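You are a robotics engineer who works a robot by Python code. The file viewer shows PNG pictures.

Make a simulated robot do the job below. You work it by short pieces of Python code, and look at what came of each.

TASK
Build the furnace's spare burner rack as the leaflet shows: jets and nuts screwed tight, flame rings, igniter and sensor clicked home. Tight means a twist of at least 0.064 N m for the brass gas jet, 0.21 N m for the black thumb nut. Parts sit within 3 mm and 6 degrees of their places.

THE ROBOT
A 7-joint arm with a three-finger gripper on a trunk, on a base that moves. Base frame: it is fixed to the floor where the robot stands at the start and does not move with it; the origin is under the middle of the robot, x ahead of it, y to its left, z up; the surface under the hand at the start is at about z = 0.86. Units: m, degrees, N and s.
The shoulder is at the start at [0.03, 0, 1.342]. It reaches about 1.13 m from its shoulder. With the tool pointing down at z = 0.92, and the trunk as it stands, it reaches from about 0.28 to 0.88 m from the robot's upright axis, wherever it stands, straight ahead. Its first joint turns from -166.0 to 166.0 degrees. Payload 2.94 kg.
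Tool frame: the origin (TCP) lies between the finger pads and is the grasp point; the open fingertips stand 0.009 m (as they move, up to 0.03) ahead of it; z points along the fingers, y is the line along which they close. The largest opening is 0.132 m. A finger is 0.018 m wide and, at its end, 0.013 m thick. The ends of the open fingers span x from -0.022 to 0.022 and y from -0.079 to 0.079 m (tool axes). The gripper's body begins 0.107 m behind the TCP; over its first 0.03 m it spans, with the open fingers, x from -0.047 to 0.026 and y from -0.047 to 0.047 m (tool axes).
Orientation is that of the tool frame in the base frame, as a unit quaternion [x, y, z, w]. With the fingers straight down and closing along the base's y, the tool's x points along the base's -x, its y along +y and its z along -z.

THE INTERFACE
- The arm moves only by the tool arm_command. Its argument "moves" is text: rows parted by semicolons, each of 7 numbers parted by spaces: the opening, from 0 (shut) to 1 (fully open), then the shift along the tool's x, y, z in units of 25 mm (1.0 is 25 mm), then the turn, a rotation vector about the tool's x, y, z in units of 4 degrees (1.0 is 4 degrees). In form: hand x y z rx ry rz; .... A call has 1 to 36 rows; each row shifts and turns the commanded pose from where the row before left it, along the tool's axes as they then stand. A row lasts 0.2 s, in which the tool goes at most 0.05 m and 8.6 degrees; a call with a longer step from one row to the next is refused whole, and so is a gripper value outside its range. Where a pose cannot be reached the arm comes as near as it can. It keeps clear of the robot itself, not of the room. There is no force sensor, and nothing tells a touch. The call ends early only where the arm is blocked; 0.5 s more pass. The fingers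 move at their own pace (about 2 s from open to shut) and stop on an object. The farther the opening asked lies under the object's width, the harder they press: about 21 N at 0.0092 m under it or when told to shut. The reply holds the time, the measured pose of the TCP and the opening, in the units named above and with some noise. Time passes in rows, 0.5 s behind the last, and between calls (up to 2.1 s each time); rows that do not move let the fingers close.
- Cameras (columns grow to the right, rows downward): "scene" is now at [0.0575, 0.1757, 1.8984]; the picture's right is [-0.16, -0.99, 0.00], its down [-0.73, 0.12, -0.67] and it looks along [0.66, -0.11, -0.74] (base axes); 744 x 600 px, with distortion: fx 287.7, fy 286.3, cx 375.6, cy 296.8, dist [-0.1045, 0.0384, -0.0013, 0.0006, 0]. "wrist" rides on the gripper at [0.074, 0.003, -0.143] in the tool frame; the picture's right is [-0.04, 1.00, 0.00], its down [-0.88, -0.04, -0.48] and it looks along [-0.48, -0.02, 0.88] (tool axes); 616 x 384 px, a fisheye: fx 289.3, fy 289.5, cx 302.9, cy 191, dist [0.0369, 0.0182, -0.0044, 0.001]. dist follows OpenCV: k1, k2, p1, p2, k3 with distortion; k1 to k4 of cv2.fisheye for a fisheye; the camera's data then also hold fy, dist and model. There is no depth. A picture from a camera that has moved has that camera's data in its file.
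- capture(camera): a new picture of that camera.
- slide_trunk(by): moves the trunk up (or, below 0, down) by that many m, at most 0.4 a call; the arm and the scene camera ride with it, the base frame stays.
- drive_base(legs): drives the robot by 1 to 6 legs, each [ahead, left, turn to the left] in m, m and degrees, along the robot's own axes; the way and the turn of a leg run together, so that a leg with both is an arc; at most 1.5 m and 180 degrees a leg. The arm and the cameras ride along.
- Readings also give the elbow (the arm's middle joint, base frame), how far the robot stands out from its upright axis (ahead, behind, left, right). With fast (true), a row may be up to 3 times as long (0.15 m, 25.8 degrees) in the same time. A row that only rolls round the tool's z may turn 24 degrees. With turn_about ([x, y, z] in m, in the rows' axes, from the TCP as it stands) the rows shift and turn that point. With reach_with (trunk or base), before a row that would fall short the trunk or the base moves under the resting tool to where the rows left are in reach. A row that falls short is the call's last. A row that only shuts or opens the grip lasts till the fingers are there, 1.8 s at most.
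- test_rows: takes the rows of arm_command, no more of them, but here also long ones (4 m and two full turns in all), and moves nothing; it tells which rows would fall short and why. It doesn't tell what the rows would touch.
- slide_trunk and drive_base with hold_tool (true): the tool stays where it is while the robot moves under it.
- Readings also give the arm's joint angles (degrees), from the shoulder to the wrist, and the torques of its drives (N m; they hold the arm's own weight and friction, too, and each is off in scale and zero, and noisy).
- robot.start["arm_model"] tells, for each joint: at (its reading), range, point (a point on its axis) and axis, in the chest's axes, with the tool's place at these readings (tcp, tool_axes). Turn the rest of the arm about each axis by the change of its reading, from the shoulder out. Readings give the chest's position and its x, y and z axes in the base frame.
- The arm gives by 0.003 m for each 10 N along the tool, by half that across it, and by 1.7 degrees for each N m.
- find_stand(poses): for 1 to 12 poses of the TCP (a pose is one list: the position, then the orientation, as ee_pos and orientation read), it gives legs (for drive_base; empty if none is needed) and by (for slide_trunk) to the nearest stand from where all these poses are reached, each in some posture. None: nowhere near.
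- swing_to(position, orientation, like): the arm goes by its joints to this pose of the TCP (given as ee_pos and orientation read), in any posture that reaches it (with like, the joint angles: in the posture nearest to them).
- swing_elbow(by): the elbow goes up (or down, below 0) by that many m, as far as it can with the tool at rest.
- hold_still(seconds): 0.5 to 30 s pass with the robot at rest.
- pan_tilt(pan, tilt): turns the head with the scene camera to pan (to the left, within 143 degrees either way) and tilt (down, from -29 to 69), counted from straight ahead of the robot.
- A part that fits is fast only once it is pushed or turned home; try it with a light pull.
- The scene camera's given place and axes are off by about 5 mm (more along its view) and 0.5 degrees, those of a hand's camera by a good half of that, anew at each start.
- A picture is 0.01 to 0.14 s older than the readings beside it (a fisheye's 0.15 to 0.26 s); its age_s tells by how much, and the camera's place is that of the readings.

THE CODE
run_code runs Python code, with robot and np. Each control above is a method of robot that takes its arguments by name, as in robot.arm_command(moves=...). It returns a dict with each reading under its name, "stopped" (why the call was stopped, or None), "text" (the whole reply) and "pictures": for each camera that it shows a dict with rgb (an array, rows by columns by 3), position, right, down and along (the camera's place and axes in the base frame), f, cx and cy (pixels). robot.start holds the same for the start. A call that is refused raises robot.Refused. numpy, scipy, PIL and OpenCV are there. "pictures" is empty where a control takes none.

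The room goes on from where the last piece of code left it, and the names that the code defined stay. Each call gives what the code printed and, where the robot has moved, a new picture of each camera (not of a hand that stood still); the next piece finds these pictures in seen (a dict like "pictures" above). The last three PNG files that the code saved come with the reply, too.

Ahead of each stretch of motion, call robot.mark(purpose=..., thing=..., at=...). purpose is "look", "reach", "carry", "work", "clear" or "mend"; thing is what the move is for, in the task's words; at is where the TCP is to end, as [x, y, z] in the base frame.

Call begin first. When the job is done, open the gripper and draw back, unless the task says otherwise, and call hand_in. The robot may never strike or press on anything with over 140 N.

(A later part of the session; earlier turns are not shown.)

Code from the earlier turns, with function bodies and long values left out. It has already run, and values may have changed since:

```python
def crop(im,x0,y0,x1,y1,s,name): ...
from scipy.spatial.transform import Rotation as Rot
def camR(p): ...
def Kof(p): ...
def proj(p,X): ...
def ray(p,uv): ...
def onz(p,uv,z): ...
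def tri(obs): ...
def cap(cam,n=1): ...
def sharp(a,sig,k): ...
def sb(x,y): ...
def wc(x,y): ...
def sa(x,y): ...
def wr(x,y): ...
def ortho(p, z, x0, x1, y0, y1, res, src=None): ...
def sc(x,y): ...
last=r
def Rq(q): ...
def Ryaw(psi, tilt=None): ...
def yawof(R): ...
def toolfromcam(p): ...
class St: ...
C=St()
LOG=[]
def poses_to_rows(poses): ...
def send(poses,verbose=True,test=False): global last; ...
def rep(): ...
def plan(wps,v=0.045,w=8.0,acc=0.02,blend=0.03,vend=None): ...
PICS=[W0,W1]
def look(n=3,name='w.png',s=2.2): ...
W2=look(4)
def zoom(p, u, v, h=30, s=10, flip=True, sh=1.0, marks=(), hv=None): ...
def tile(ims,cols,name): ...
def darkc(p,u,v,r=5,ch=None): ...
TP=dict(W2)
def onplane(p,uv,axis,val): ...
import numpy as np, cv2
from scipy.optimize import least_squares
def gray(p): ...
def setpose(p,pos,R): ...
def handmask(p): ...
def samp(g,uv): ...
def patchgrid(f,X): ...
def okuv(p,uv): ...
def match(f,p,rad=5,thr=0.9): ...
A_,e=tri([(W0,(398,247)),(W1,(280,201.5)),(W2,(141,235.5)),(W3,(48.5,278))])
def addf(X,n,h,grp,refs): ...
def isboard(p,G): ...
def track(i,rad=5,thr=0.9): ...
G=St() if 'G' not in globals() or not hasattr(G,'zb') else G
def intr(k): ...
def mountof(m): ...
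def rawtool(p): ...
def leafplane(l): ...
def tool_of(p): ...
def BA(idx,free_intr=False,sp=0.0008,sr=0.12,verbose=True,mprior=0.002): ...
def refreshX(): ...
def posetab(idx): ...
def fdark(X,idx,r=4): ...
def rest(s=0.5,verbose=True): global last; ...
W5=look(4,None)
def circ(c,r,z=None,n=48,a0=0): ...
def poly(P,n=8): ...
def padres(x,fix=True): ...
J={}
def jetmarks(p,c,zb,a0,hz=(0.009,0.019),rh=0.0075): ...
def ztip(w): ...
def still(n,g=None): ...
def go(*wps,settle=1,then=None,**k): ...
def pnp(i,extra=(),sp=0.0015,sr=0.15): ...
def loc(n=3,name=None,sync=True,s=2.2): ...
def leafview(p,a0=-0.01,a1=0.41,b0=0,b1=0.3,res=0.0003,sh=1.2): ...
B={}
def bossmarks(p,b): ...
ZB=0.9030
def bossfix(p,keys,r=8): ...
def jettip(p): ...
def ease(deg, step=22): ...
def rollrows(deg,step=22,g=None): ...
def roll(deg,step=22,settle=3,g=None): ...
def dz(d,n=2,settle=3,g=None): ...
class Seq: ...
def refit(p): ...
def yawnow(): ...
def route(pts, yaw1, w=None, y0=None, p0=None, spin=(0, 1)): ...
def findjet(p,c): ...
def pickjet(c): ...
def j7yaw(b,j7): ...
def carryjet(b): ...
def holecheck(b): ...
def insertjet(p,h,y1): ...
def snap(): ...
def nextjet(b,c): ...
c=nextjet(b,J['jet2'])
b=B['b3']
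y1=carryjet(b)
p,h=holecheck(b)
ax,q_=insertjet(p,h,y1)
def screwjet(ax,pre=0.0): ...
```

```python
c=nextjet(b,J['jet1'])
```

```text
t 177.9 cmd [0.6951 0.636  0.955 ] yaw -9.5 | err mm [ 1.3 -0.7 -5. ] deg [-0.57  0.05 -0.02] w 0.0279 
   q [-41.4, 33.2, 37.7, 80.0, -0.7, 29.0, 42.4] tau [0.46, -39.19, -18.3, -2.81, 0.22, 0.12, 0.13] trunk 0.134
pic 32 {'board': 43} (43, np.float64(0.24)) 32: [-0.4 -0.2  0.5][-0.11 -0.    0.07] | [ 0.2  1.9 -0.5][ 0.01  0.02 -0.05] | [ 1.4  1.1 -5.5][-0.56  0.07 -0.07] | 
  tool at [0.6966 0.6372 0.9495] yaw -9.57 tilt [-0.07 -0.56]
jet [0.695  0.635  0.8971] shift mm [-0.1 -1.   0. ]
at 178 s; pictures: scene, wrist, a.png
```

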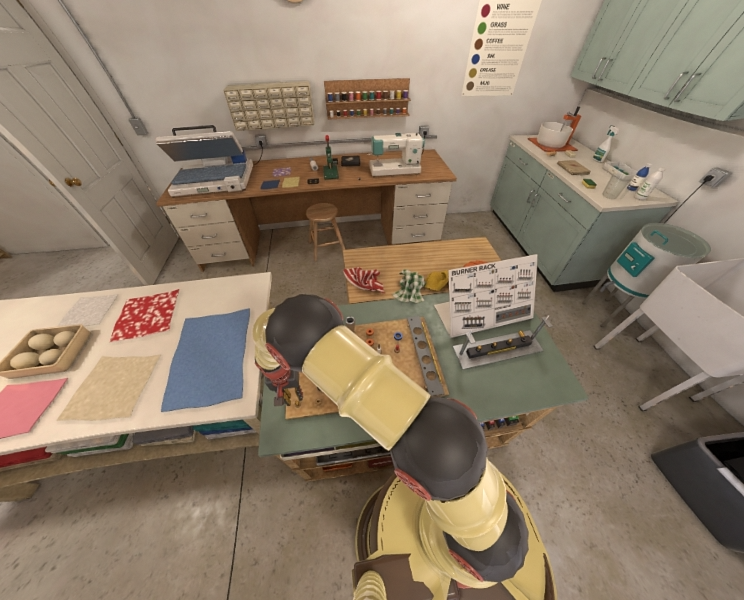

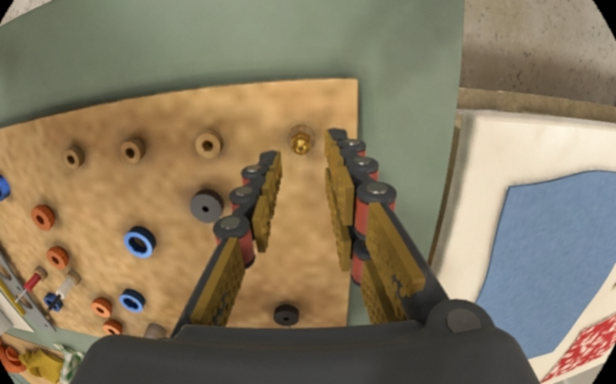

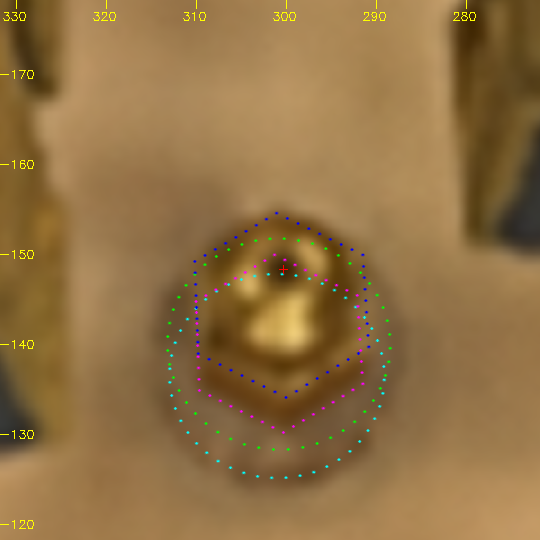

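```python
def T4(p,R): T=np.eye(4);T[:3,:3]=R;T[:3,3]=p;return T
inv=np.linalg.inv
OBS=[];ACC=np.eye(4);prev=None
for i in (11,12,26,27,29,30,32):
    pc=PICS[i]
    if prev is not None:
        Ts=T4(*tool_of(PICS[prev]));Tc=T4(*pc['cmd'][:2])
        if prev==12:
            Tm=T4(np.array([*B['b1'][:2],0.935]),Ryaw(148));Tm2=Tm.copy();Tm2[:3,3]+=[0.0008,0,0.0003]
            ACC=ACC@inv(Ts)@Tm@inv(Tm2)@Tc
        else: ACC=ACC@inv(Ts)@Tc
    OBS.append((ACC.copy(),T4(*tool_of(pc)),i));prev=i
T0=OBS[0][1].copy()
def fitT0(verbose=False):
    global T0
    def res(x):
        T=T0@T4(x[:3],Rot.from_rotvec(x[3:]).as_matrix());o=[]
        for A,M,i in OBS:
            P=T@A;o+=[(M[:3,3]-P[:3,3])/0.0008,Rot.from_matrix(M[:3,:3]@P[:3,:3].T).as_rotvec(degrees=True)/0.25]
        return np.concatenate(o)
    s=least_squares(res,np.zeros(6),x_scale=1e-3);T0=T0@T4(s.x[:3],Rot.from_rotvec(s.x[3:]).as_matrix())
    f=res(np.zeros(6)).reshape(-1,6)
    if verbose:
        for (A,M,i),e in zip(OBS,f): print(i,M[:3,3].round(3),(e[:3]*.8).round(1),(e[3:]*.25).round(2))
fitT0(True)
```

```text
11 [ 0.681 -0.092  0.974] [-1.   0.7  0.5] [ 0.23 -0.28 -0.07]
12 [ 0.683 -0.094  0.947] [-0.4  0.5 -0.1] [-0.02 -0.21  0.23]
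26 [0.673 0.488 0.955] [0.4 0.8 0.4] [-0.    0.01 -0.03]
27 [ 0.676 -0.164  0.971] [ 0.3  0.4 -1.1] [ 0.22 -0.09  0.2 ]
29 [0.684 0.56  0.953] [-0.9 -1.1 -0. ] [-0.23  0.12 -0.01]
30 [ 0.67  -0.233  0.971] [ 0.6 -1.3  0.8] [0.29 0.18 0.06]
32 [0.697 0.637 0.949] [ 1.  -0.  -0.5] [-0.27  0.25 -0.  ]
at 178 s; pictures: none, as the robot has not moved
```

```python
def send(poses,verbose=True,test=False):
    global last,ACC
    if test: return robot.test_rows(moves='; '.join(poses_to_rows(poses[:36])))['text']
    n=int(np.ceil(len(poses)/36));k=36
    for i in range(0,len(poses),k):
        ch=poses[i:i+k]
        r=robot.arm_command(moves='; '.join(poses_to_rows(ch)))
        ACC=ACC@inv(T4(C.p,C.R))@T4(ch[-1][0],ch[-1][1])
        C.p,C.R,C.g=ch[-1][0].copy(),ch[-1][1].copy(),ch[-1][2]
        last=r
        LOG.append((C.p.copy(),C.R.copy(),C.g,{k_:v for k_,v in r.items() if k_!='pictures'}))
        if r['stopped']: print('STOPPED',r['stopped'],r['text']);raise RuntimeError('stopped')
    if verbose: rep()
    return r
def sync(p,w=0.7,add=True):
    M=T4(*tool_of(p))
    if add and (not OBS or OBS[-1][2]!=p['i']): OBS.append((ACC.copy(),M,p['i']));fitT0()
    P=T0@ACC;e=M[:3,3]-P[:3,3];C.R=Rot.from_matrix(P[:3,:3]).as_matrix();C.p=P[:3,3]+w*e
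    print('  tool',M[:3,3].round(4),'resid mm',(e*1e3).round(1),'deg',Rot.from_matrix(M[:3,:3]@P[:3,:3].T).as_rotvec(degrees=True).round(2))
_loc=loc
def loc(n=3,name=None,sync_=True,s=2.2,**k):
    if 'sync' in k: sync_=k['sync']
    p=_loc(n,name,False,s)
    if sync_: sync(p)
    return p
def insertjet(p,h,y1):
    sync(p)
    jo=onplane(TP,darkc(p,303.2,172.5,3),2,0.0140)[0];jo[2]=0
    R=Ryaw(y1);ax=h-0.0007*R[:,0];tg=ax-R@jo;print('jet offset',jo*1e3,'axis',ax)
    robot.mark(purpose='work',thing='brass gas jet',at=[ax[0],ax[1],0.935])
    Seq().path([([tg[0],tg[1],0.958],y1),([tg[0],tg[1],0.946],y1)],v=0.012,acc=0.008).dz(-0.0095,3).run(settle=3)
    q_=loc(2,None,sync=False);print('tool',tool_of(q_)[0].round(4),'tip px',darkc(q_,303.2,172.5,3));return ax,q_
sync(PICS[32])
pickjet(c)
b=B['b4'];y1=carryjet(b)
p,h=holecheck(b)
```

```text
tool [0.6966 0.6372 0.9495] resid mm [ 1.  -0.  -0.5] deg [-0.27  0.25 -0.  ]
t 180.0 cmd [0.695  0.635  0.9115] yaw -9.5 | err mm [-0.8  0.1  0.3] deg [-0.23  0.02 -0.13] w 0.0139 
   q [-41.3, 36.9, 38.8, 78.0, -0.2, 26.1, 41.8] tau [0.64, -39.85, -18.17, -3.07, 0.19, 0.35, 0.11] trunk 0.134
t 186.9 cmd [ 0.6614 -0.3023  0.973 ] yaw 114.8 | err mm [-1.2 -0.2  1.8] deg [0.12 0.19 0.07] w 0.0139 
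   q [44.3, 58.3, 20.0, 48.8, 0.0, 52.8, -168.4] tau [0.55, -50.71, -21.89, -6.52, 0.02, 0.34, 0.16] trunk 0.134
pic 33 {'board': 1, 'leaf': 48} (49, np.float64(0.13)) 33: [ 0.7 -2.9  1. ][-0.    0.13  0.12] | [ 0.1 -2.9 -0.1][0.13 0.04 0.06] | [-1.1 -3.1  1.7][0.25 0.23 0.13] | 
hole [ 0.6603 -0.3015  0.903 ] minus model mm [-1.05  0.83  0.19] in tool [-3.11 -1.79 71.71] tool [ 0.6603 -0.3054  0.9747] jet tip px [302.93 172.44]
at 187 s; pictures: scene, wrist, a.png
```

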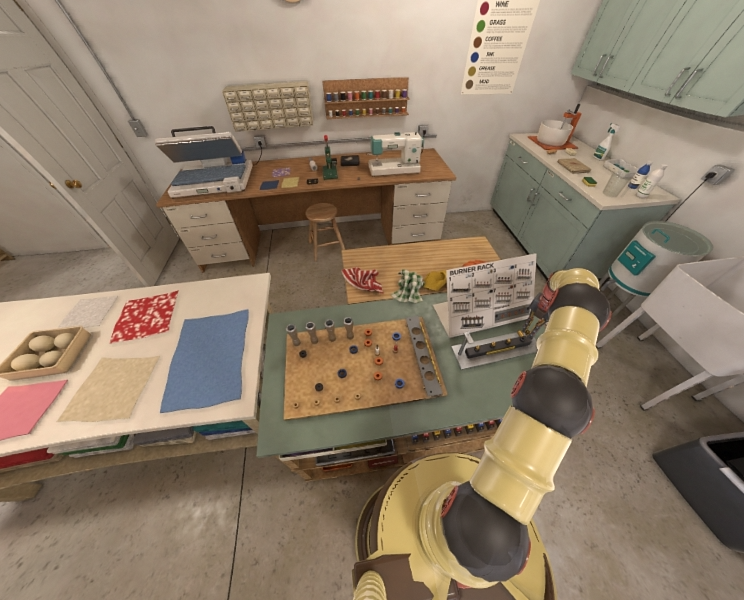

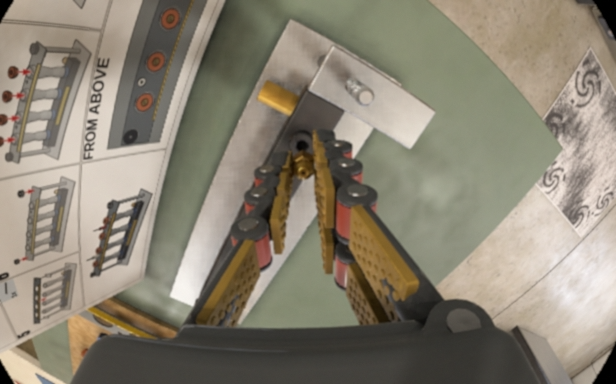

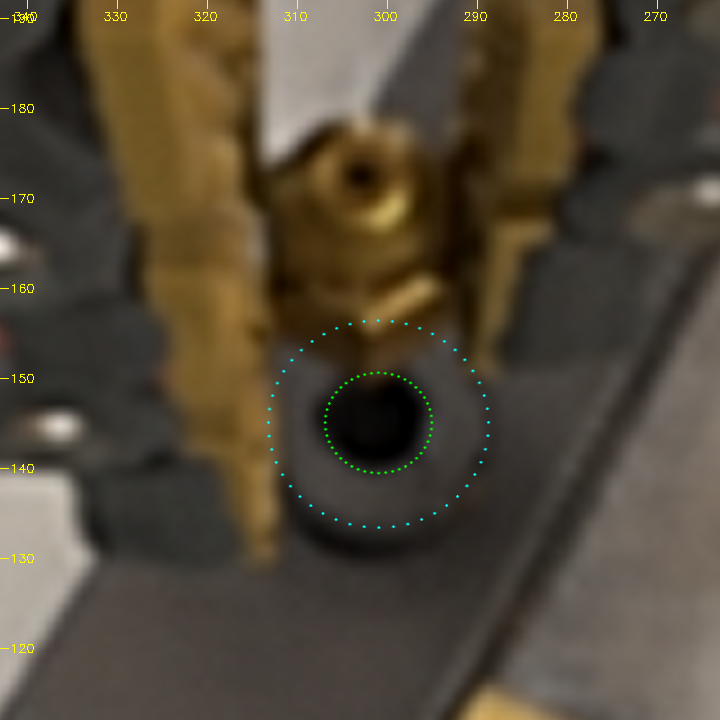

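```python
def insertjet(p,h,y1):
    sync(p,1.0,add=False)
    jo=onplane(TP,darkc(p,303.2,172.5,3),2,0.0140)[0];jo[2]=0
    R=Ryaw(y1);ax=h-0.0005*R[:,0];tg=ax-R@jo;print('jet offset',jo*1e3,'axis',ax)
    robot.mark(purpose='work',thing='brass gas jet',at=[ax[0],ax[1],0.935])
    Seq().path([([tg[0],tg[1],0.96],y1),([tg[0],tg[1],0.946],y1)],v=0.012,acc=0.008).dz(-0.0095,3).run(settle=3)
    q_=loc(2,None,sync=False);print('tool',tool_of(q_)[0].round(4),'tip px',darkc(q_,303.2,172.5,3));return ax,q_
ax,q_=insertjet(p,h,y1)
tile([zoom(q_,303,160,30,12),zoom(PICS[14],303,160,30,12)],2,'a.png')
```

```text
tool [ 0.6603 -0.3054  0.9747] resid mm [-0.4 -3.1  1.4] deg [0.25 0.23 0.13]
jet offset [-0.03683579 -0.02115309  0.        ] axis [ 0.66013789 -0.30103353  0.903     ]
t 189.0 cmd [ 0.6601 -0.3011  0.9365] yaw 114.8 | err mm [ 0.4 -0.8  1. ] deg [-0.03  0.16 -0.03] w 0.0139 
   q [44.1, 61.6, 20.3, 47.2, -0.3, 50.6, -168.0] tau [-3.22, -44.17, -18.29, -3.9, 0.92, 0.58, 0.22] trunk 0.134
pic 34 {'leaf': 32} (32, np.float64(0.18)) 34: [ 0.9 -1.4  2.5][0.1  0.11 0.11] | [ 0.3  0.2 -0.1][-0.02 -0.04  0.14] | [ 0.7 -0.6  0.9][-0.05  0.12  0.11] | 
tool [ 0.6608 -0.3017  0.9374] tip px [303.61933908 173.51223992]
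at 189 s; pictures: scene, wrist, a.png
```

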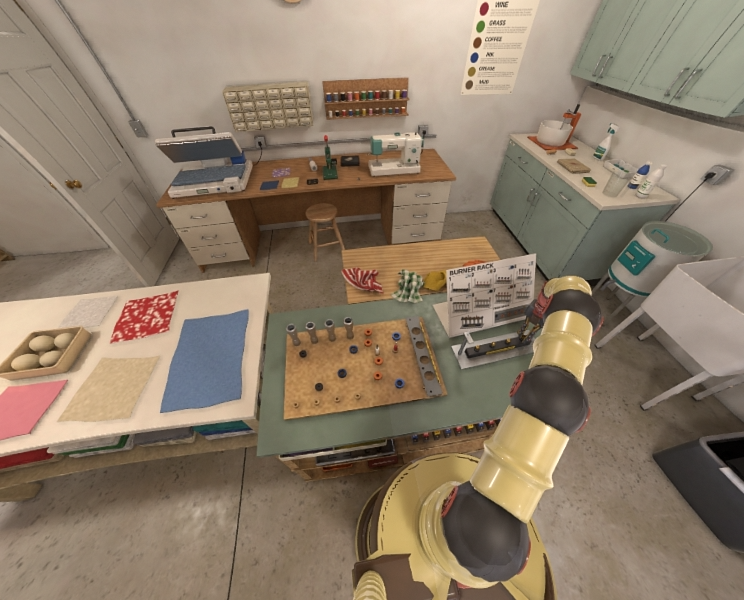

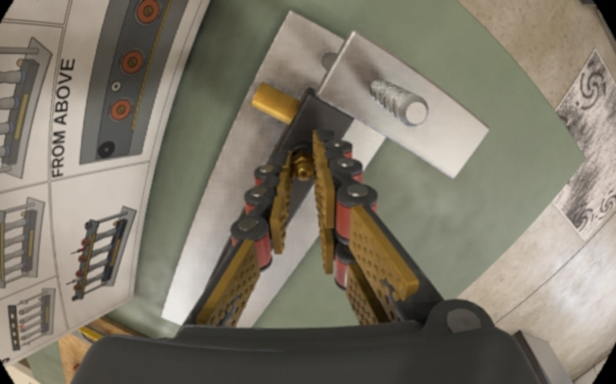

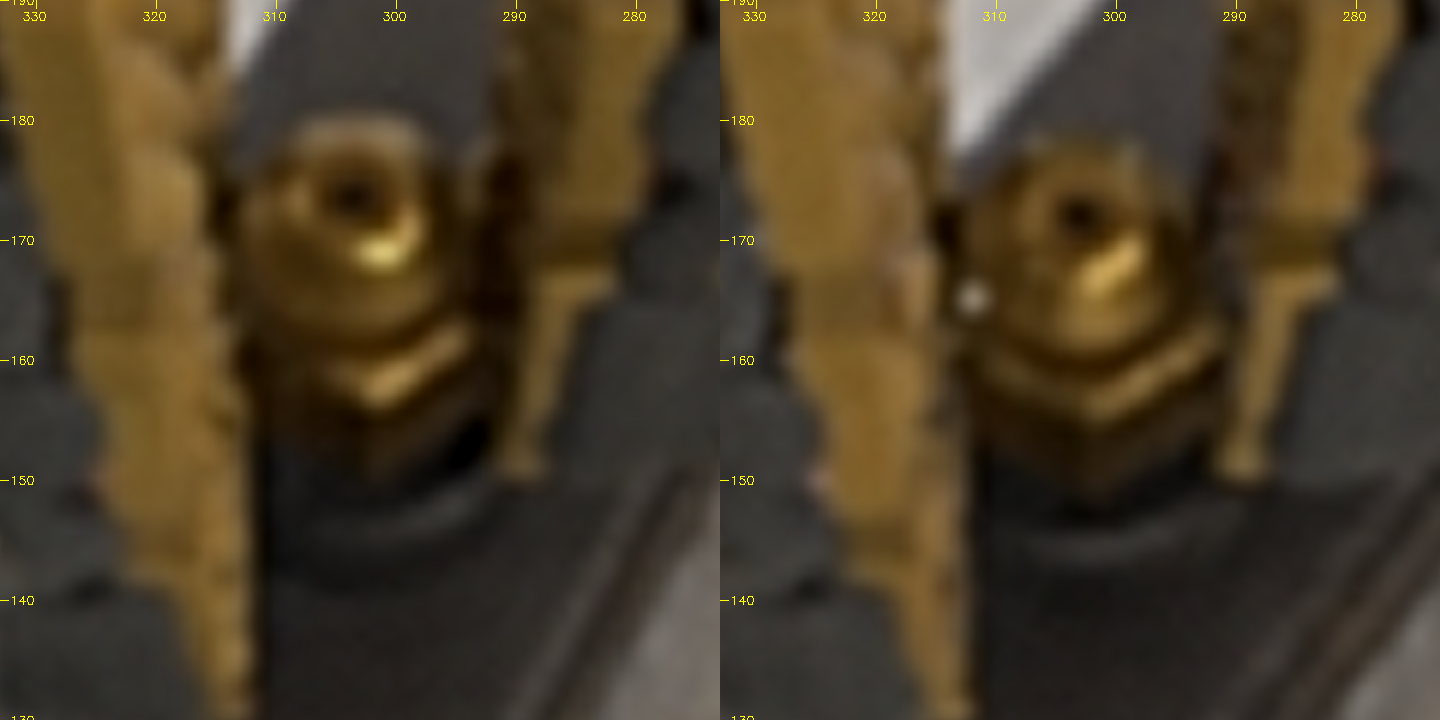

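```python
ax=np.array([0.6607,-0.3012,ZB])
def screwjet(ax,pre=0.0,first=None):
    ims=[]
    s=Seq()
    if first is not None: s.p=np.array([first[0],first[1],s.p[2]]);s.add()
    s.roll(335).run();ims.append(zoom(snap(),303,162,22,9))
    for back,fwd,z in ((300,300,0.9358),(240,240,0.9351),(240,230,0.9345)):
        s=Seq().grip(0.024);s.p=np.array([ax[0],ax[1],z]);s.add().roll(-back).grip(0.0).roll(fwd)
        s.run(settle=3 if fwd==230 else 0);ims.append(zoom(snap(),303,162,22,9))
    tile(ims,4,'a.png')
screwjet(ax,first=ax)
```

```text
t 193.0 cmd [ 0.6607 -0.3012  0.9365] yaw 139.8 | err mm [-1.   0.2  0.6] deg [-0.44 -0.2  -0.19] w 0.0139 
   q [44.2, 60.9, 20.5, 48.4, -0.2, 49.2, 167.1] tau [-3.34, -45.22, -18.11, -3.75, 0.82, 1.73, 0.08] trunk 0.134
t 201.7 cmd [ 0.6607 -0.3012  0.9358] yaw 139.8 | err mm [-2.   4.9 -2. ] deg [0.3  0.5  0.02] w 0.0139 
   q [44.1, 61.9, 19.5, 48.4, -0.2, 50.4, 167.1] tau [-2.13, -52.58, -23.31, -7.44, 0.57, -0.88, 0.08] trunk 0.134
t 209.6 cmd [ 0.6607 -0.3012  0.9351] yaw 139.8 | err mm [-0.9  3.4 -0.9] deg [ 0.04  0.11 -0.19] w 0.0139 
   q [44.1, 61.8, 19.4, 48.7, 0.0, 49.8, 167.0] tau [-1.01, -48.6, -19.93, -5.11, 0.28, 0.87, 0.07] trunk 0.134
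t 217.7 cmd [ 0.6607 -0.3012  0.9345] yaw 149.8 | err mm [ 0.3  4.6 -0.3] deg [ 0.17  0.19 -0.33] w 0.0135 
   q [44.1, 61.9, 19.2, 48.7, 0.0, 50.0, 157.2] tau [2.23, -48.9, -19.47, -5.11, -0.32, 0.1, 0.23] trunk 0.134
at 218 s; pictures: scene, wrist, a.png
```

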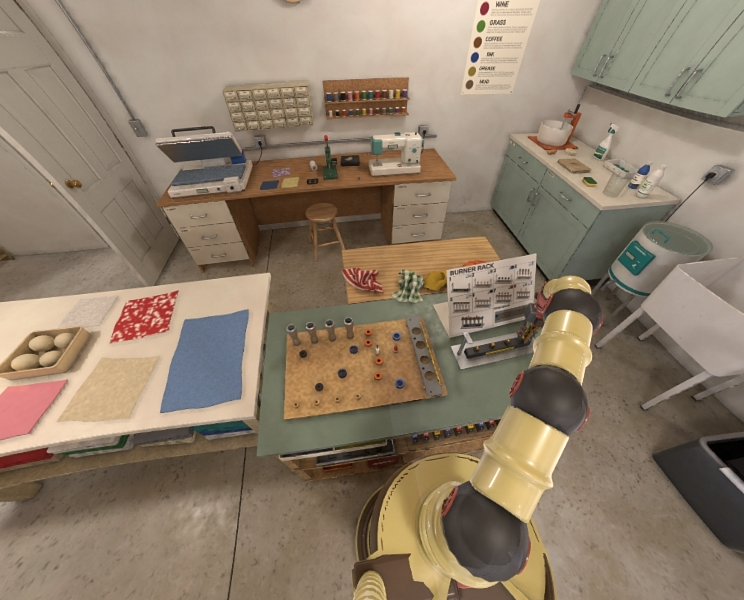

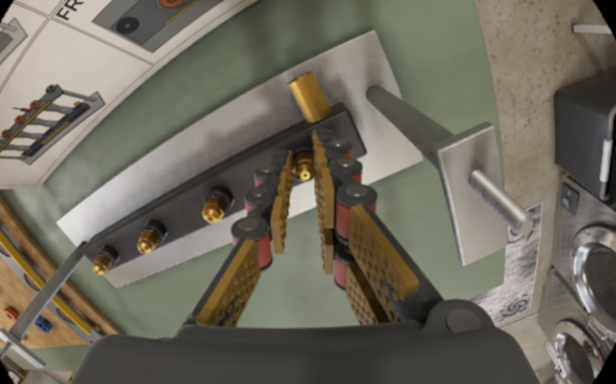

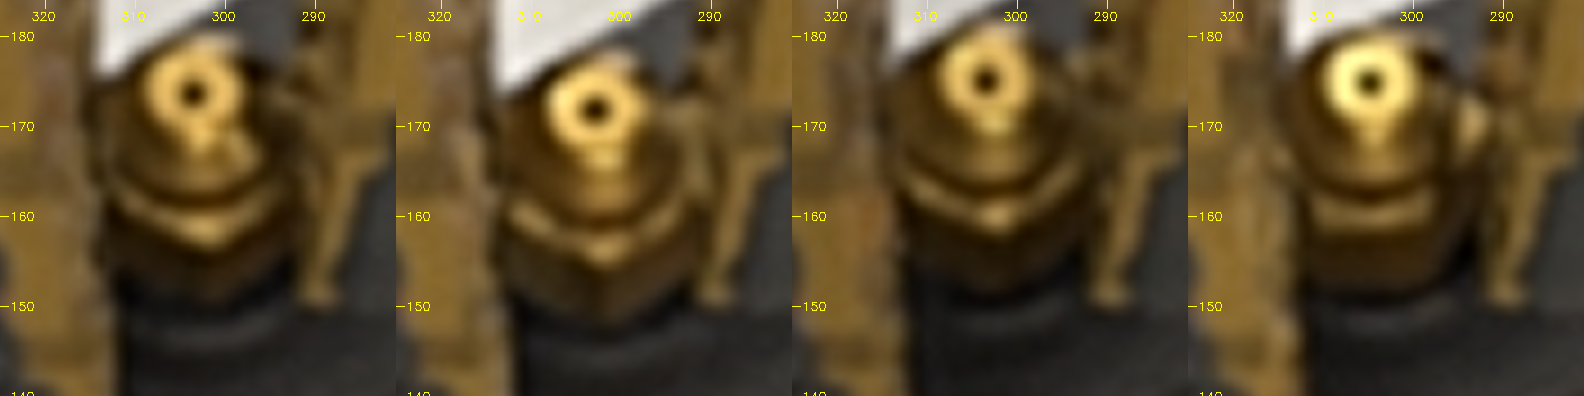

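```python
p=loc(3,None,sync=False)
ln,ld=leafplane(G.leaf);lu=np.cross([0,0,1.],ln);lu/=np.linalg.norm(lu);lv=np.cross(ln,lu);lo=A_+ln*(ld-ln@A_)
def bestviews(X,n=None,h=0.02,idx=None):
    out=[]
    for i,q_ in enumerate(PICS):
        if idx is not None and i not in idx: continue
        if n is not None: f=dict(n=n,h=h);Gd=patchgrid(f,X)
        else: Gd=X+np.random.uniform(-h,h,(50,3))*[1,1,.3]
        if (Gd[0]-q_['position'])@q_['along']<0: continue
        uv=proj(q_,Gd)
        if okuv(q_,uv): out.append((round(float(np.sqrt(cv2.contourArea(cv2.convexHull(uv.astype(np.float32))))),1),i))
    return sorted(out)[::-1]
for nm,a,bb in (('3',0.245,0.22),('3icon',0.285,0.265),('4',0.34,0.22),('2',0.15,0.22),('5',.05,.14),('fin',.1,.045)): print(nm,bestviews(lo+a*lu+bb*lv,ln)[:5])
CO={}
CO['c1']=onz(W2,(287.3,118.5),G.zb+0.01)[0];CO['c4']=onz(W2,(276,256),G.zb+0.01)[0];CO['c3']=onz(W5,(303,301),G.zb+0.01)[0];CO['c2']=onz(PICS[32],(140,242),G.zb+0.01)[0]
ims=[]
for k,X in CO.items():
    bv_=bestviews(X,None,0.014)[:4];print(k,X.round(4),bv_)
    for s_,i in bv_:
        u=proj(PICS[i],X)[0];ims.append(zoom(PICS[i],u[0],u[1],26,7))
tile(ims,4,'a.png')
```

```text
pic 35 {'board': 1, 'leaf': 12} (13, np.float64(0.2)) 35: [ 0.8 -1.9  1.2][-0.11 -0.04  0.16] | [ 0.3 -0.9 -0. ][-0.04 -0.15  0.07] | [ 0.6  3.7 -0.3][ 0.13  0.04 -0.26] | 
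3 []
3icon []
4 []
2 [(16.4, 2)]
5 [(25.7, 33), (21.7, 1), (18.6, 2)]
fin [(45.0, 28), (38.9, 27), (35.2, 31), (32.0, 35), (31.6, 30)]
c1 [0.656  0.2504 0.8798] [(26.5, 8), (25.9, 9), (25.4, 7), (24.1, 4)]
c4 [0.8581 0.1851 0.8798] [(15.9, 14), (15.9, 12), (14.8, 2), (14.2, 13)]
c3 [0.8501 0.3745 0.8798] [(18.9, 5), (18.9, 3), (17.0, 4), (11.3, 11)]
c2 [0.7628 0.4483 0.8798] [(20.6, 32), (12.0, 1), (10.9, 24), (10.0, 16)]
at 218 s; pictures: a.png
```

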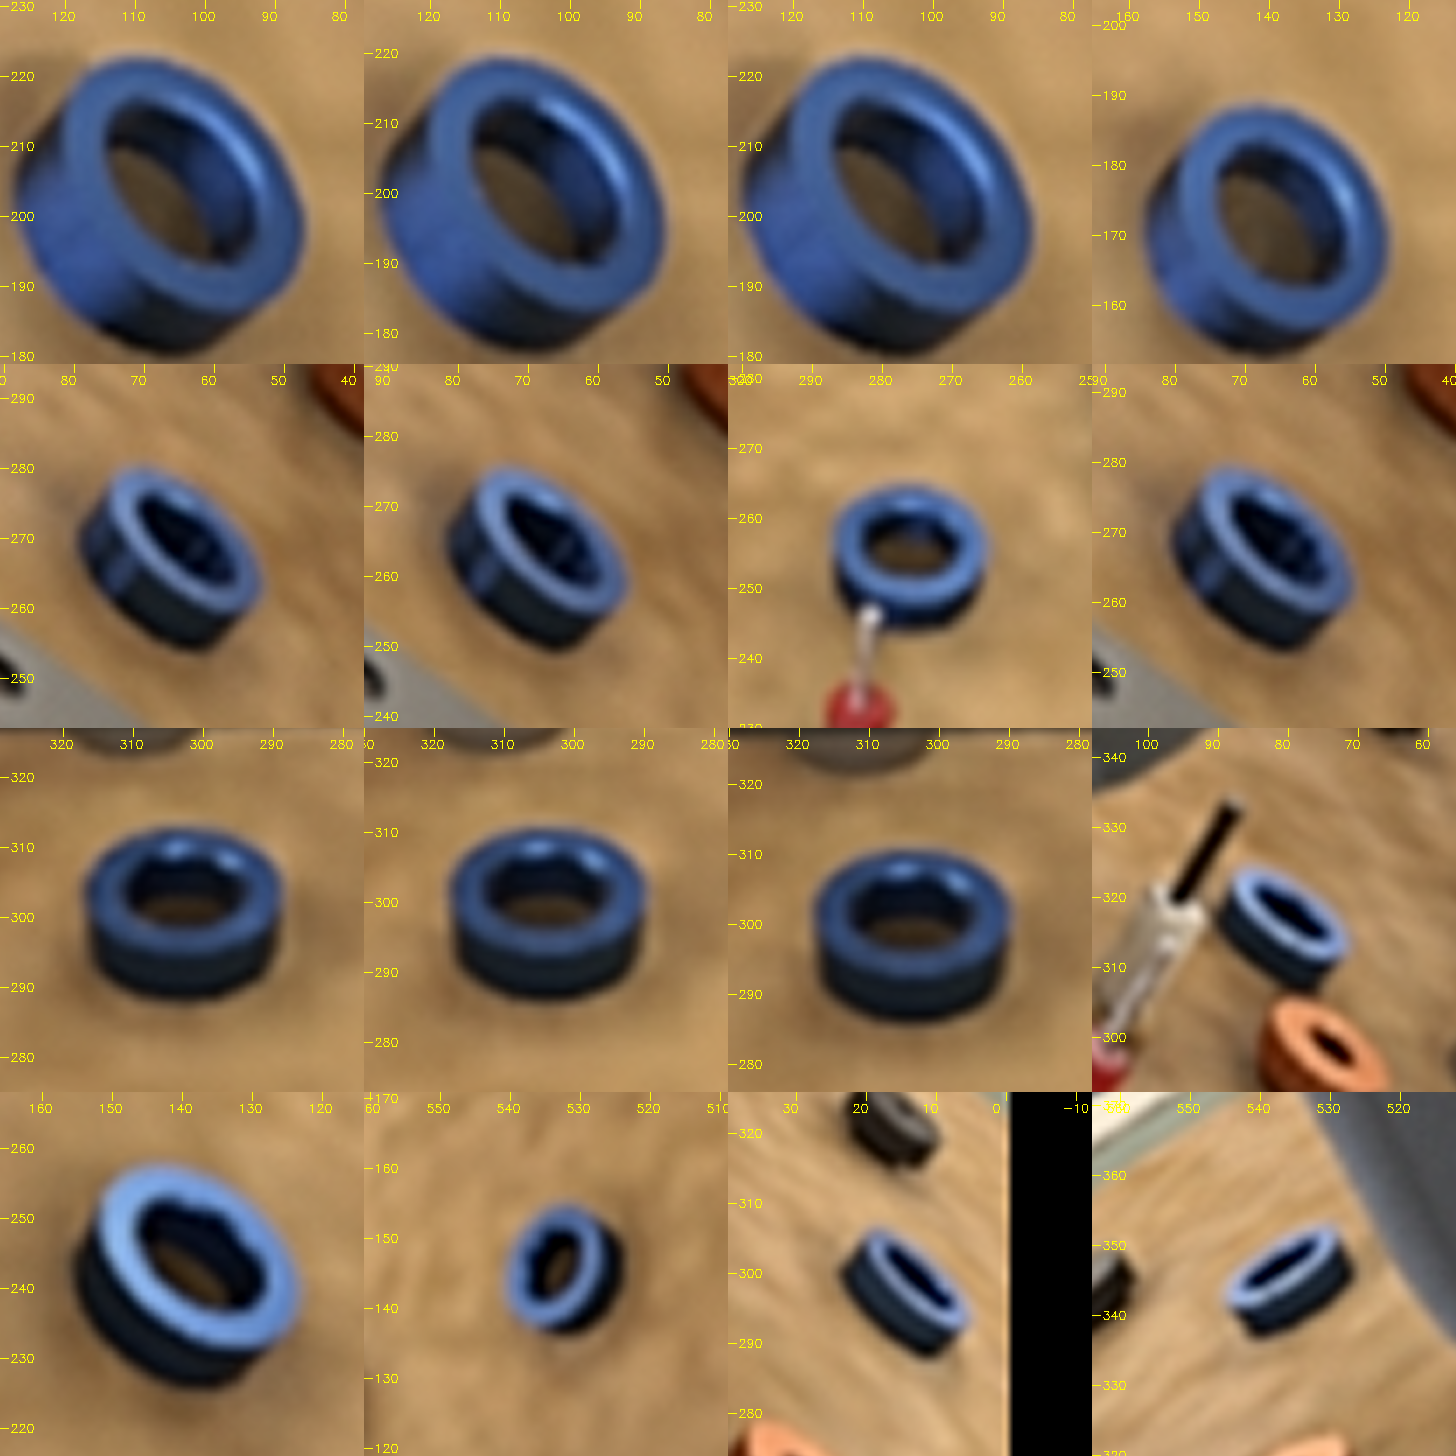

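```python
for cp,cR,cg,r in LOG[::4]+LOG[-8:]: print(r['time'],r['robot x, y, heading'],r['chest position'],r['chest axes'][2],r['trunk travel left (down, up)'][1],((np.array(r['ee_pos'])-cp)*1e3).round(1))
def rackmarks(p,d=(0,0,0)):
    d=np.array(d);return [(proj(p,np.array([B[k][0],B[k][1],0.9215])+d),(255,0,0)) for k in('b1','b2','b3','b4')]+[(proj(p,circ(B[k]+d,.0095)),(0,255,255)) for k in('b1','b2','b3','b4')]+[(proj(p,np.array([0.7005,-0.033,1.0288])+d),(255,0,0)),(proj(p,np.array([0.6651,-0.3662,1.0291])+d),(255,0,0))]
tile([zoom(p,160,235,75,5,marks=rackmarks(p)),zoom(p,480,190,75,5,marks=rackmarks(p)),zoom(PICS[34],390,100,75,5,marks=rackmarks(PICS[34]))],2,'a.png')
```

```text
5.2 [0.1642, 0.3256, -9.1] [0.1713, 0.3271, 1.3424] [0.0041, 0.0004, 1.0] 0.134 [1.4 2.  0.8]
12.8 [0.1642, 0.3255, -9.1] [0.1734, 0.3288, 1.3407] [0.0048, 0.0014, 1.0] 0.134 [-0.1  0.7  2.2]
24.7 [0.1642, 0.3256, -9.1] [0.1733, 0.3239, 1.3416] [0.0048, -0.0028, 1.0] 0.134 [-0.6 -0.3 -0.5]
32.9 [0.1641, 0.3255, -9.1] [0.171, 0.3235, 1.3416] [0.0039, -0.0029, 1.0] 0.134 [-1.1 -0.8  1.4]
41.9 [0.1642, 0.3256, -9.1] [0.1734, 0.3234, 1.3421] [0.0059, -0.0028, 1.0] 0.134 [-0.5 -1.2  1.2]
46.6 [0.1641, 0.3256, -9.1] [0.1723, 0.3239, 1.3422] [0.0047, -0.0027, 1.0] 0.134 [-0.6 -0.   0.3]
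56.0 [0.1642, 0.3255, -9.1] [0.1728, 0.3226, 1.341] [0.0053, -0.0031, 1.0] 0.134 [-0.5 -1.3 -1.3]
65.8 [0.1641, 0.3256, -9.1] [0.1727, 0.3217, 1.3413] [0.0046, -0.0029, 1.0] 0.134 [ 0.  -0.2  0.3]
71.3 [0.1642, 0.3256, -9.1] [0.1744, 0.3228, 1.3416] [0.0051, -0.003, 1.0] 0.134 [-0.3 -0.3  0.1]
76.9 [0.1641, 0.3256, -9.1] [0.1708, 0.3251, 1.3417] [0.0032, -0.001, 1.0] 0.134 [-0.2 -0.4  4.9]
92.7 [0.1642, 0.3256, -9.1] [0.1722, 0.3228, 1.3414] [0.0047, -0.0032, 1.0] 0.134 [-0.1  1.  -1.6]
115.0 [0.1642, 0.3256, -9.1] [0.1729, 0.3226, 1.3415] [0.0055, -0.0039, 1.0] 0.134 [-1.3 -0.4  0.7]
139.3 [0.1642, 0.3256, -9.1] [0.1725, 0.3223, 1.3414] [0.0046, -0.0037, 1.0] 0.134 [ 0.5  0.3 -2. ]
162.0 [0.1642, 0.3256, -9.1] [0.1711, 0.3217, 1.3415] [0.004, -0.0042, 1.0] 0.134 [-1.8  0.9 -0.5]
186.9 [0.1642, 0.3256, -9.1] [0.1726, 0.3205, 1.3408] [0.0046, -0.0045, 1.0] 0.134 [-1.2 -0.2  1.8]
209.6 [0.1642, 0.3256, -9.1] [0.1715, 0.3202, 1.3403] [0.0045, -0.0047, 1.0] 0.134 [-0.9  3.4 -0.9]
177.9 [0.1642, 0.3256, -9.1] [0.1734, 0.3325, 1.3412] [0.0049, 0.0035, 1.0] 0.134 [ 1.3 -0.7 -5. ]
180.0 [0.1642, 0.3256, -9.1] [0.1736, 0.3326, 1.3412] [0.0051, 0.0036, 1.0] 0.134 [-0.8  0.1  0.3]
186.9 [0.1642, 0.3256, -9.1] [0.1726, 0.3205, 1.3408] [0.0046, -0.0045, 1.0] 0.134 [-1.2 -0.2  1.8]
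189.0 [0.1641, 0.3255, -9.1] [0.1712, 0.3216, 1.3412] [0.0036, -0.0044, 1.0] 0.134 [ 0.4 -0.8  1. ]
193.0 [0.1642, 0.3256, -9.1] [0.1723, 0.3198, 1.3414] [0.0043, -0.0053, 1.0] 0.134 [-1.   0.2  0.6]
201.7 [0.1642, 0.3256, -9.1] [0.1714, 0.3214, 1.3419] [0.0038, -0.0041, 1.0] 0.134 [-2.   4.9 -2. ]
209.6 [0.1642, 0.3256, -9.1] [0.1715, 0.3202, 1.3403] [0.0045, -0.0047, 1.0] 0.134 [-0.9  3.4 -0.9]
217.7 [0.1642, 0.3256, -9.1] [0.1722, 0.3214, 1.3412] [0.0046, -0.004, 1.0] 0.134 [ 0.3  4.6 -0.3]
at 218 s; pictures: a.png
```

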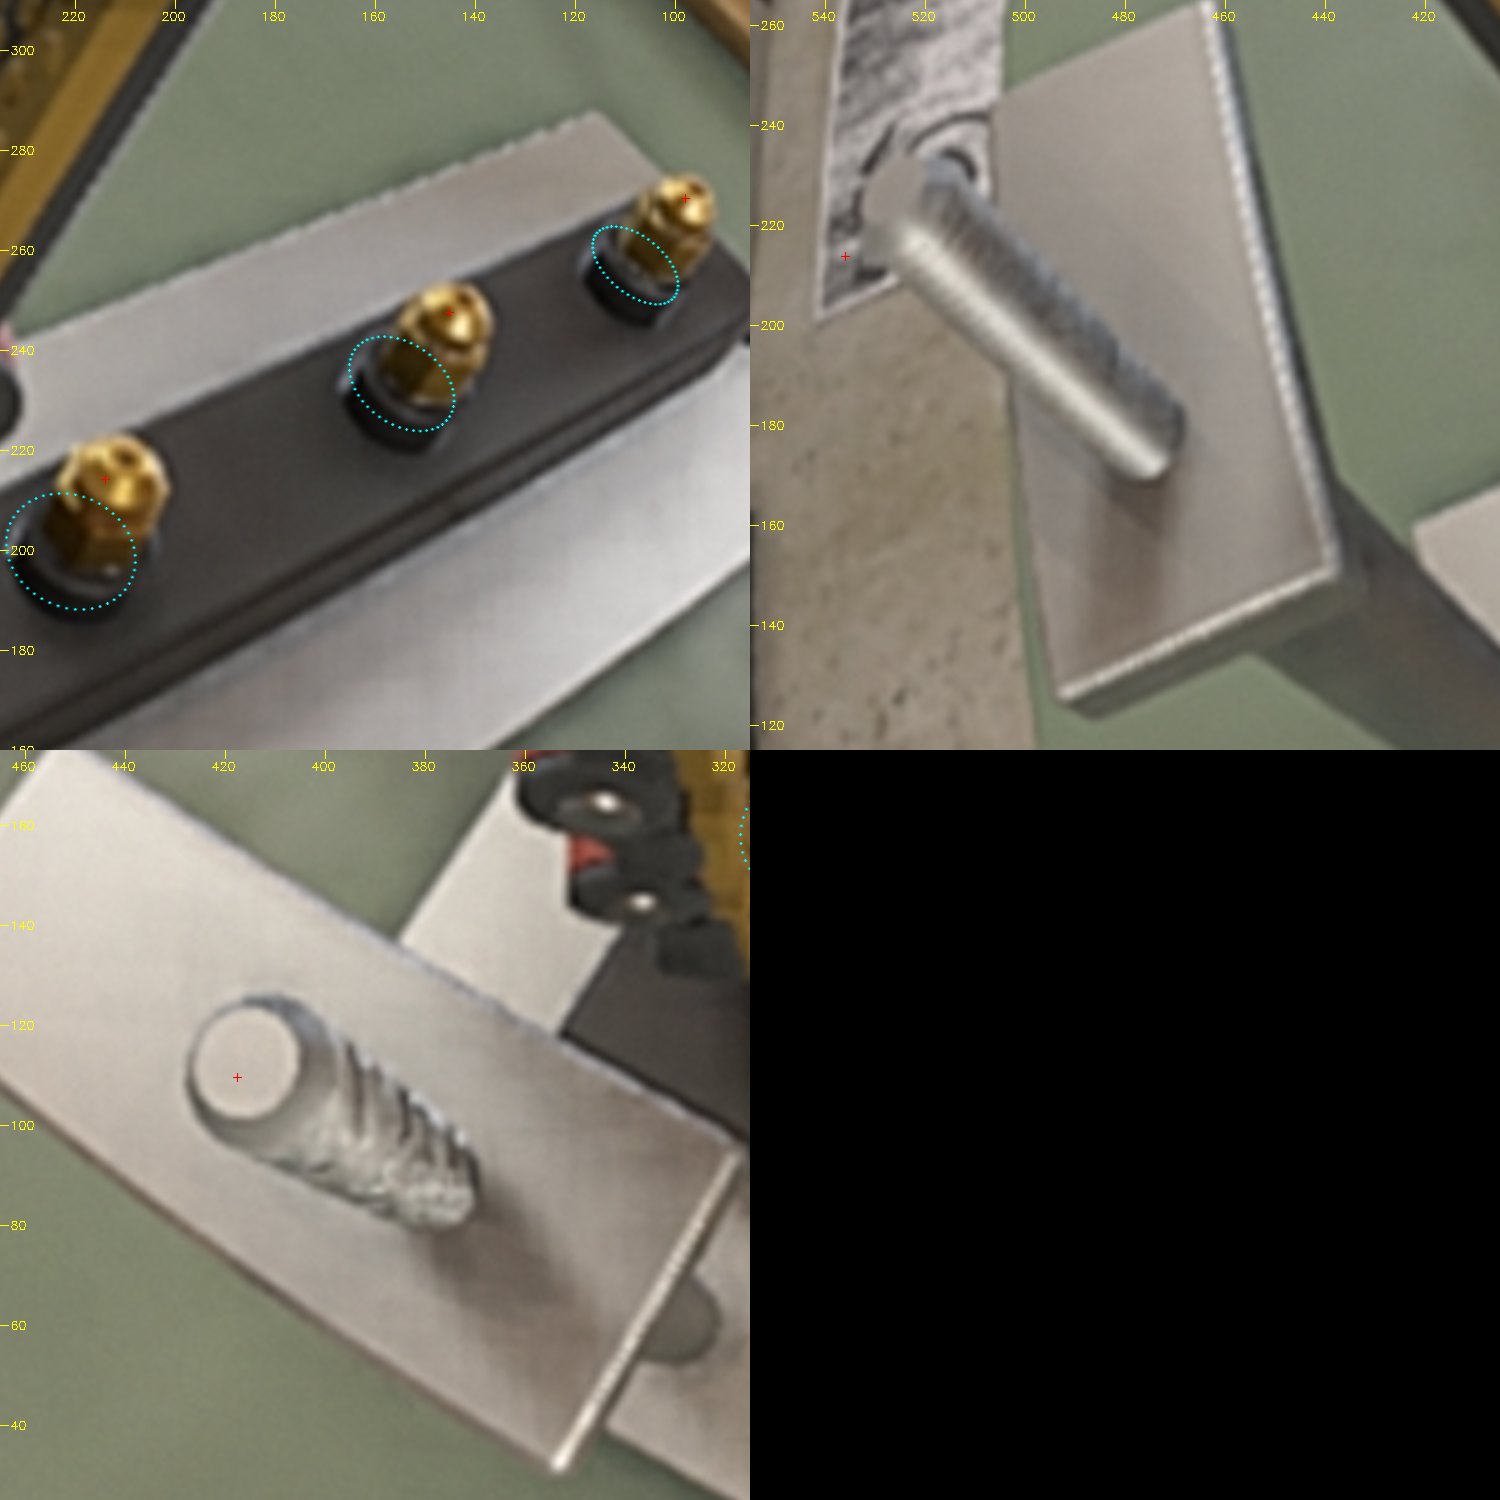

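```python
src4=r'''
def hullpts(p,P):
    uv=proj(p,P);h=cv2.convexHull(uv.astype(np.float32),returnPoints=False)[:,0];return uv[h]
def hull_sd(H,Q):
    # signed distance of points Q to convex polygon H (outside positive)
    E=np.roll(H,-1,0)-H;L=np.linalg.norm(E,axis=1);k=L>1e-6;N=np.c_[E[k,1],-E[k,0]]/L[k,None];Hk=H[k]
    if ((Hk-H.mean(0))*N).sum()<0: N=-N
    return ((Q[:,None]-Hk[None])*N[None]).sum(2).max(1)
def resample(H,ds=1.5):
    Hc=np.r_[H,H[:1]];s=np.r_[0,np.cumsum(np.linalg.norm(np.diff(Hc,axis=0),axis=1))];t=np.arange(0,s[-1],ds)
    f=lambda t:np.c_[np.interp(t%s[-1],s,Hc[:,0]),np.interp(t%s[-1],s,Hc[:,1])]
    Q=f(t);T=f(t+1)-f(t-1);N=np.c_[T[:,1],-T[:,0]];N/=np.linalg.norm(N,axis=1)[:,None]
    if ((Q-Q.mean(0))*N).sum()<0:N=-N
    return Q,N
def edges(ch,Q,N,rad,sign=-1,minq=0.35):
    t=np.arange(-rad-1,rad+1.01,.25);v=samp(ch,(Q[:,None]+t[None,:,None]*N[:,None]).reshape(-1,2)).reshape(len(Q),-1)
    g=(v[:,8:]-v[:,:-8]);g=np.abs(g) if sign==0 else sign*g;tt=t[4:-4];k=g.argmax(1);ok=(k>0)&(k<len(tt)-1);m=g.max(1);ok&=m>minq*np.median(m)
    w=np.clip(g-0.7*m[:,None],0,None)*(np.abs(tt[None]-tt[k][:,None])<1.6);e=(w*tt).sum(1)/(w.sum(1)+1e-9)
    return Q+e[:,None]*N,ok
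def fit_sil(ps,model,x0,chan,rads=(4,2.5,1.5),sign=-1,usemask=True,keep=None,prior=None):
    x=np.array(x0,float);chs=[chan(p['f32']) for p in ps]
    for rad in rads:
        E=[]
        for p,ch in zip(ps,chs):
            Q,N=resample(hullpts(p,model(x)));e,ok=edges(ch,Q,N,rad,sign)
            ok&=(e[:,0]>2)&(e[:,0]<612)&(e[:,1]>2)&(e[:,1]<380)
            if usemask: ok&=handmask(p)[np.clip(e[:,1].round().astype(int),0,383),np.clip(e[:,0].round().astype(int),0,615)]>0
            if keep is not None: ok&=keep(p,e,N)
            E.append(e[ok])
        s=least_squares(lambda x:np.concatenate([hull_sd(hullpts(p,model(x)),e) for p,e in zip(ps,E)]+([prior(x)] if prior else [])),x,x_scale=1e-3,diff_step=None,loss='soft_l1',f_scale=0.3);x=s.x
    return x,float(np.median(np.abs(s.fun))),E
def cyl(c,r,z0,z1): return np.r_[circ([c[0],c[1],z0],r,n=72),circ([c[0],c[1],z1],r,n=72)]
blue=lambda a:a[...,2]-a[...,0]
'''
exec(src4)
for k,idx in (('c1',[2,5,8,10,26,29]),('c4',[2,10,12,14]),('c3',[5,32,29]),('c2',[32,1,2]))):pass
```

```text
Traceback (most recent call last):
  File "code65", line 37
    for k,idx in (('c1',[2,5,8,10,26,29]),('c4',[2,10,12,14]),('c3',[5,32,29]),('c2',[32,1,2]))):pass
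                                                                                               ^
SyntaxError: unmatched ')'
at 218 s; pictures: none, as the robot has not moved
```

```python
src4=r'''
def hullpts(p,P):
    uv=proj(p,P);h=cv2.convexHull(uv.astype(np.float32),returnPoints=False)[:,0];return uv[h]
def hull_sd(H,Q):
    E=np.roll(H,-1,0)-H;L=np.linalg.norm(E,axis=1);k=L>1e-6;N=np.c_[E[k,1],-E[k,0]]/L[k,None];Hk=H[k]
    if ((Hk-H.mean(0))*N).sum()<0: N=-N
    return ((Q[:,None]-Hk[None])*N[None]).sum(2).max(1)
def resample(H,ds=1.5):
    Hc=np.r_[H,H[:1]];s=np.r_[0,np.cumsum(np.linalg.norm(np.diff(Hc,axis=0),axis=1))];t=np.arange(0,s[-1],ds)
    f=lambda t:np.c_[np.interp(t%s[-1],s,Hc[:,0]),np.interp(t%s[-1],s,Hc[:,1])]
    Q=f(t);T=f(t+1)-f(t-1);N=np.c_[T[:,1],-T[:,0]];N/=np.linalg.norm(N,axis=1)[:,None]
    if ((Q-Q.mean(0))*N).sum()<0:N=-N
    return Q,N
def edges(ch,Q,N,rad,sign=-1,minq=0.35):
    t=np.arange(-rad-1,rad+1.01,.25);v=samp(ch,(Q[:,None]+t[None,:,None]*N[:,None]).reshape(-1,2)).reshape(len(Q),-1)
    g=(v[:,8:]-v[:,:-8]);g=np.abs(g) if sign==0 else sign*g;tt=t[4:-4];k=g.argmax(1);ok=(k>0)&(k<len(tt)-1);m=g.max(1);ok&=m>minq*np.median(m)
    w=np.clip(g-0.7*m[:,None],0,None)*(np.abs(tt[None]-tt[k][:,None])<1.6);e=(w*tt).sum(1)/(w.sum(1)+1e-9)
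    return Q+e[:,None]*N,ok
def fit_sil(ps,model,x0,chan,rads=(4,2.5,1.5),sign=-1,usemask=True,keep=None,prior=None):
    x=np.array(x0,float);chs=[chan(p['f32']) for p in ps]
    for rad in rads:
        E=[]
        for p,ch in zip(ps,chs):
            Q,N=resample(hullpts(p,model(x)));e,ok=edges(ch,Q,N,rad,sign)
            ok&=(e[:,0]>2)&(e[:,0]<612)&(e[:,1]>2)&(e[:,1]<380)
            if usemask: ok&=handmask(p)[np.clip(e[:,1].round().astype(int),0,383),np.clip(e[:,0].round().astype(int),0,615)]>0
            if keep is not None: ok&=keep(p,e,N)
            E.append(e[ok])
        s=least_squares(lambda x:np.concatenate([hull_sd(hullpts(p,model(x)),e) for p,e in zip(ps,E)]+([prior(x)] if prior else [])),x,x_scale=1e-3,loss='soft_l1',f_scale=0.3);x=s.x
    return x,float(np.median(np.abs(s.fun))),E
def cyl(c,r,z0,z1): return np.r_[circ([c[0],c[1],z0],r,n=72),circ([c[0],c[1],z1],r,n=72)]
blue=lambda a:a[...,2]-a[...,0]
'''
exec(src4)
ims=[]
for k,idx in (('c1',[2,5,6,10,26]),('c4',[2,10,12,14]),('c3',[5,32,1]),('c2',[32,1,2])):
    x,e,E=fit_sil([PICS[i] for i in idx],lambda x:cyl(x,x[2],G.zb,G.zb+x[3]),[*CO[k][:2],.017,.012],blue);print(k,x.round(4),e)
    CO[k]=np.array([x[0],x[1],G.zb])
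    for i,ee in list(zip(idx,E))[:3]:
        u=proj(PICS[i],CO[k]+[0,0,.006])[0];ims.append(zoom(PICS[i],u[0],u[1],26,6,marks=[(proj(PICS[i],cyl(x,x[2],G.zb,G.zb+x[3])),(0,255,0)),(proj(PICS[i],circ(CO[k],.011,G.zb+x[3])),(255,255,0))]))
tile(ims,4,'a.png')
```

```text
c1 [0.6564 0.2507 0.0164 0.0123] 0.22326391044046875
c4 [0.8581 0.1854 0.0161 0.0126] 0.1405144163874412
c3 [0.8537 0.3736 0.016  0.0128] 0.15975414185603984
c2 [0.7646 0.4447 0.0161 0.0131] 0.17570415190487448
at 218 s; pictures: a.png
```

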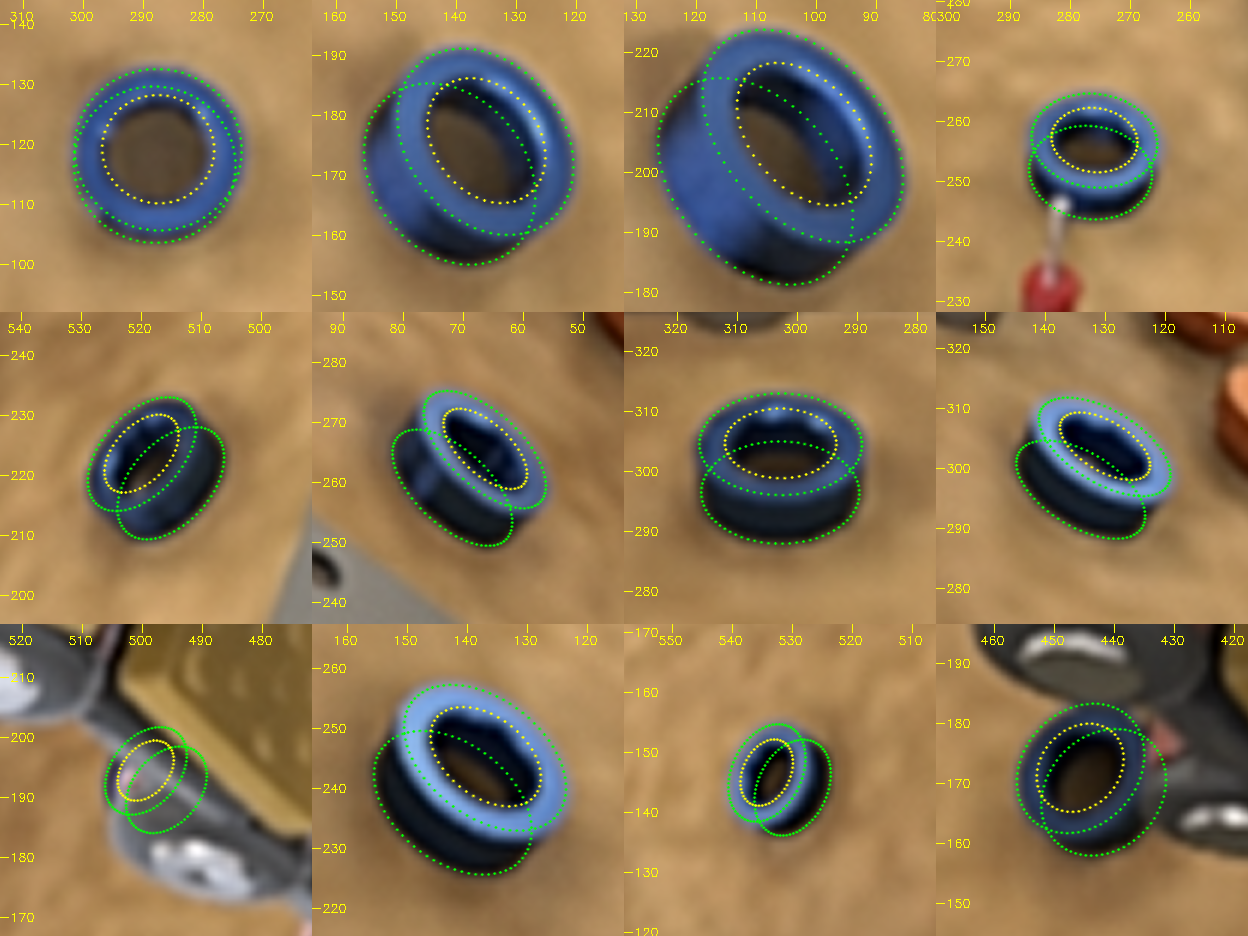

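```python
c=CO['c1']
robot.mark(purpose='clear',thing='brass gas jet',at=[b[0],b[1],1.08])
y0=yawnow();s=Seq().grip(0.028)
robot.mark(purpose='reach',thing='blue air collar',at=[c[0],c[1],0.903])
wp=route([(b[0],b[1]+0.003,1.03),(0.668,-0.2,1.095),(0.66,0.06,1.095),(c[0],c[1]-0.02,1.0),(c[0],c[1],0.95)],-6,y0=y0)
wp=[wp[0]]+[(a,b_,0.052) for a,b_,_ in wp[1:]]
s.path(wp,w=8.3,blend=0.04).run(settle=3)
p=loc(3,None,sync=False);sync(p,1.0,add=False)
def findcollar(p,c):
    x,e,E=fit_sil([p],lambda x:cyl(x,x[2],G.zb,G.zb+.012),[*c[:2],.016],blue);X=np.array([x[0],x[1],G.zb]);print('collar',x.round(4),round(e,2),'shift',((X-c)*1e3).round(1))
    u=proj(p,X)[0];tile([zoom(p,u[0],u[1],40,7,marks=[(proj(p,cyl(x,x[2],G.zb,G.zb+.012)),(0,255,0))])],1,'a.png');return X
c=findcollar(p,c)
```

```text
t 225.1 cmd [0.6564 0.2507 0.95  ] yaw -6.0 | err mm [-0.3  0.8 -3.1] deg [ 0.11 -0.01 -0.31] w 0.0517 
   q [-0.3, 21.2, 44.9, 97.3, 0.3, 16.4, -2.9] tau [1.04, -31.61, -15.11, -1.88, 0.12, 0.2, 0.17] trunk 0.134
pic 36 {'board': 61, 'leaf': 22} (83, np.float64(0.14)) 36: [0.2 2.3 2.5][ 0.01 -0.07  0.12] | [0.6 3.2 1.6][-0.19  0.07  0.01] | [ 0.3  4.  -1.5][-0.07  0.06 -0.3 ] | 
  tool [0.6567 0.2547 0.9485] resid mm [-0.   0.9 -0.1] deg [-0.07  0.06 -0.3 ]
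collar [0.6573 0.2504 0.0161] 0.42 shift [ 0.9 -0.2  0. ]
at 225 s; pictures: scene, wrist, a.png
```

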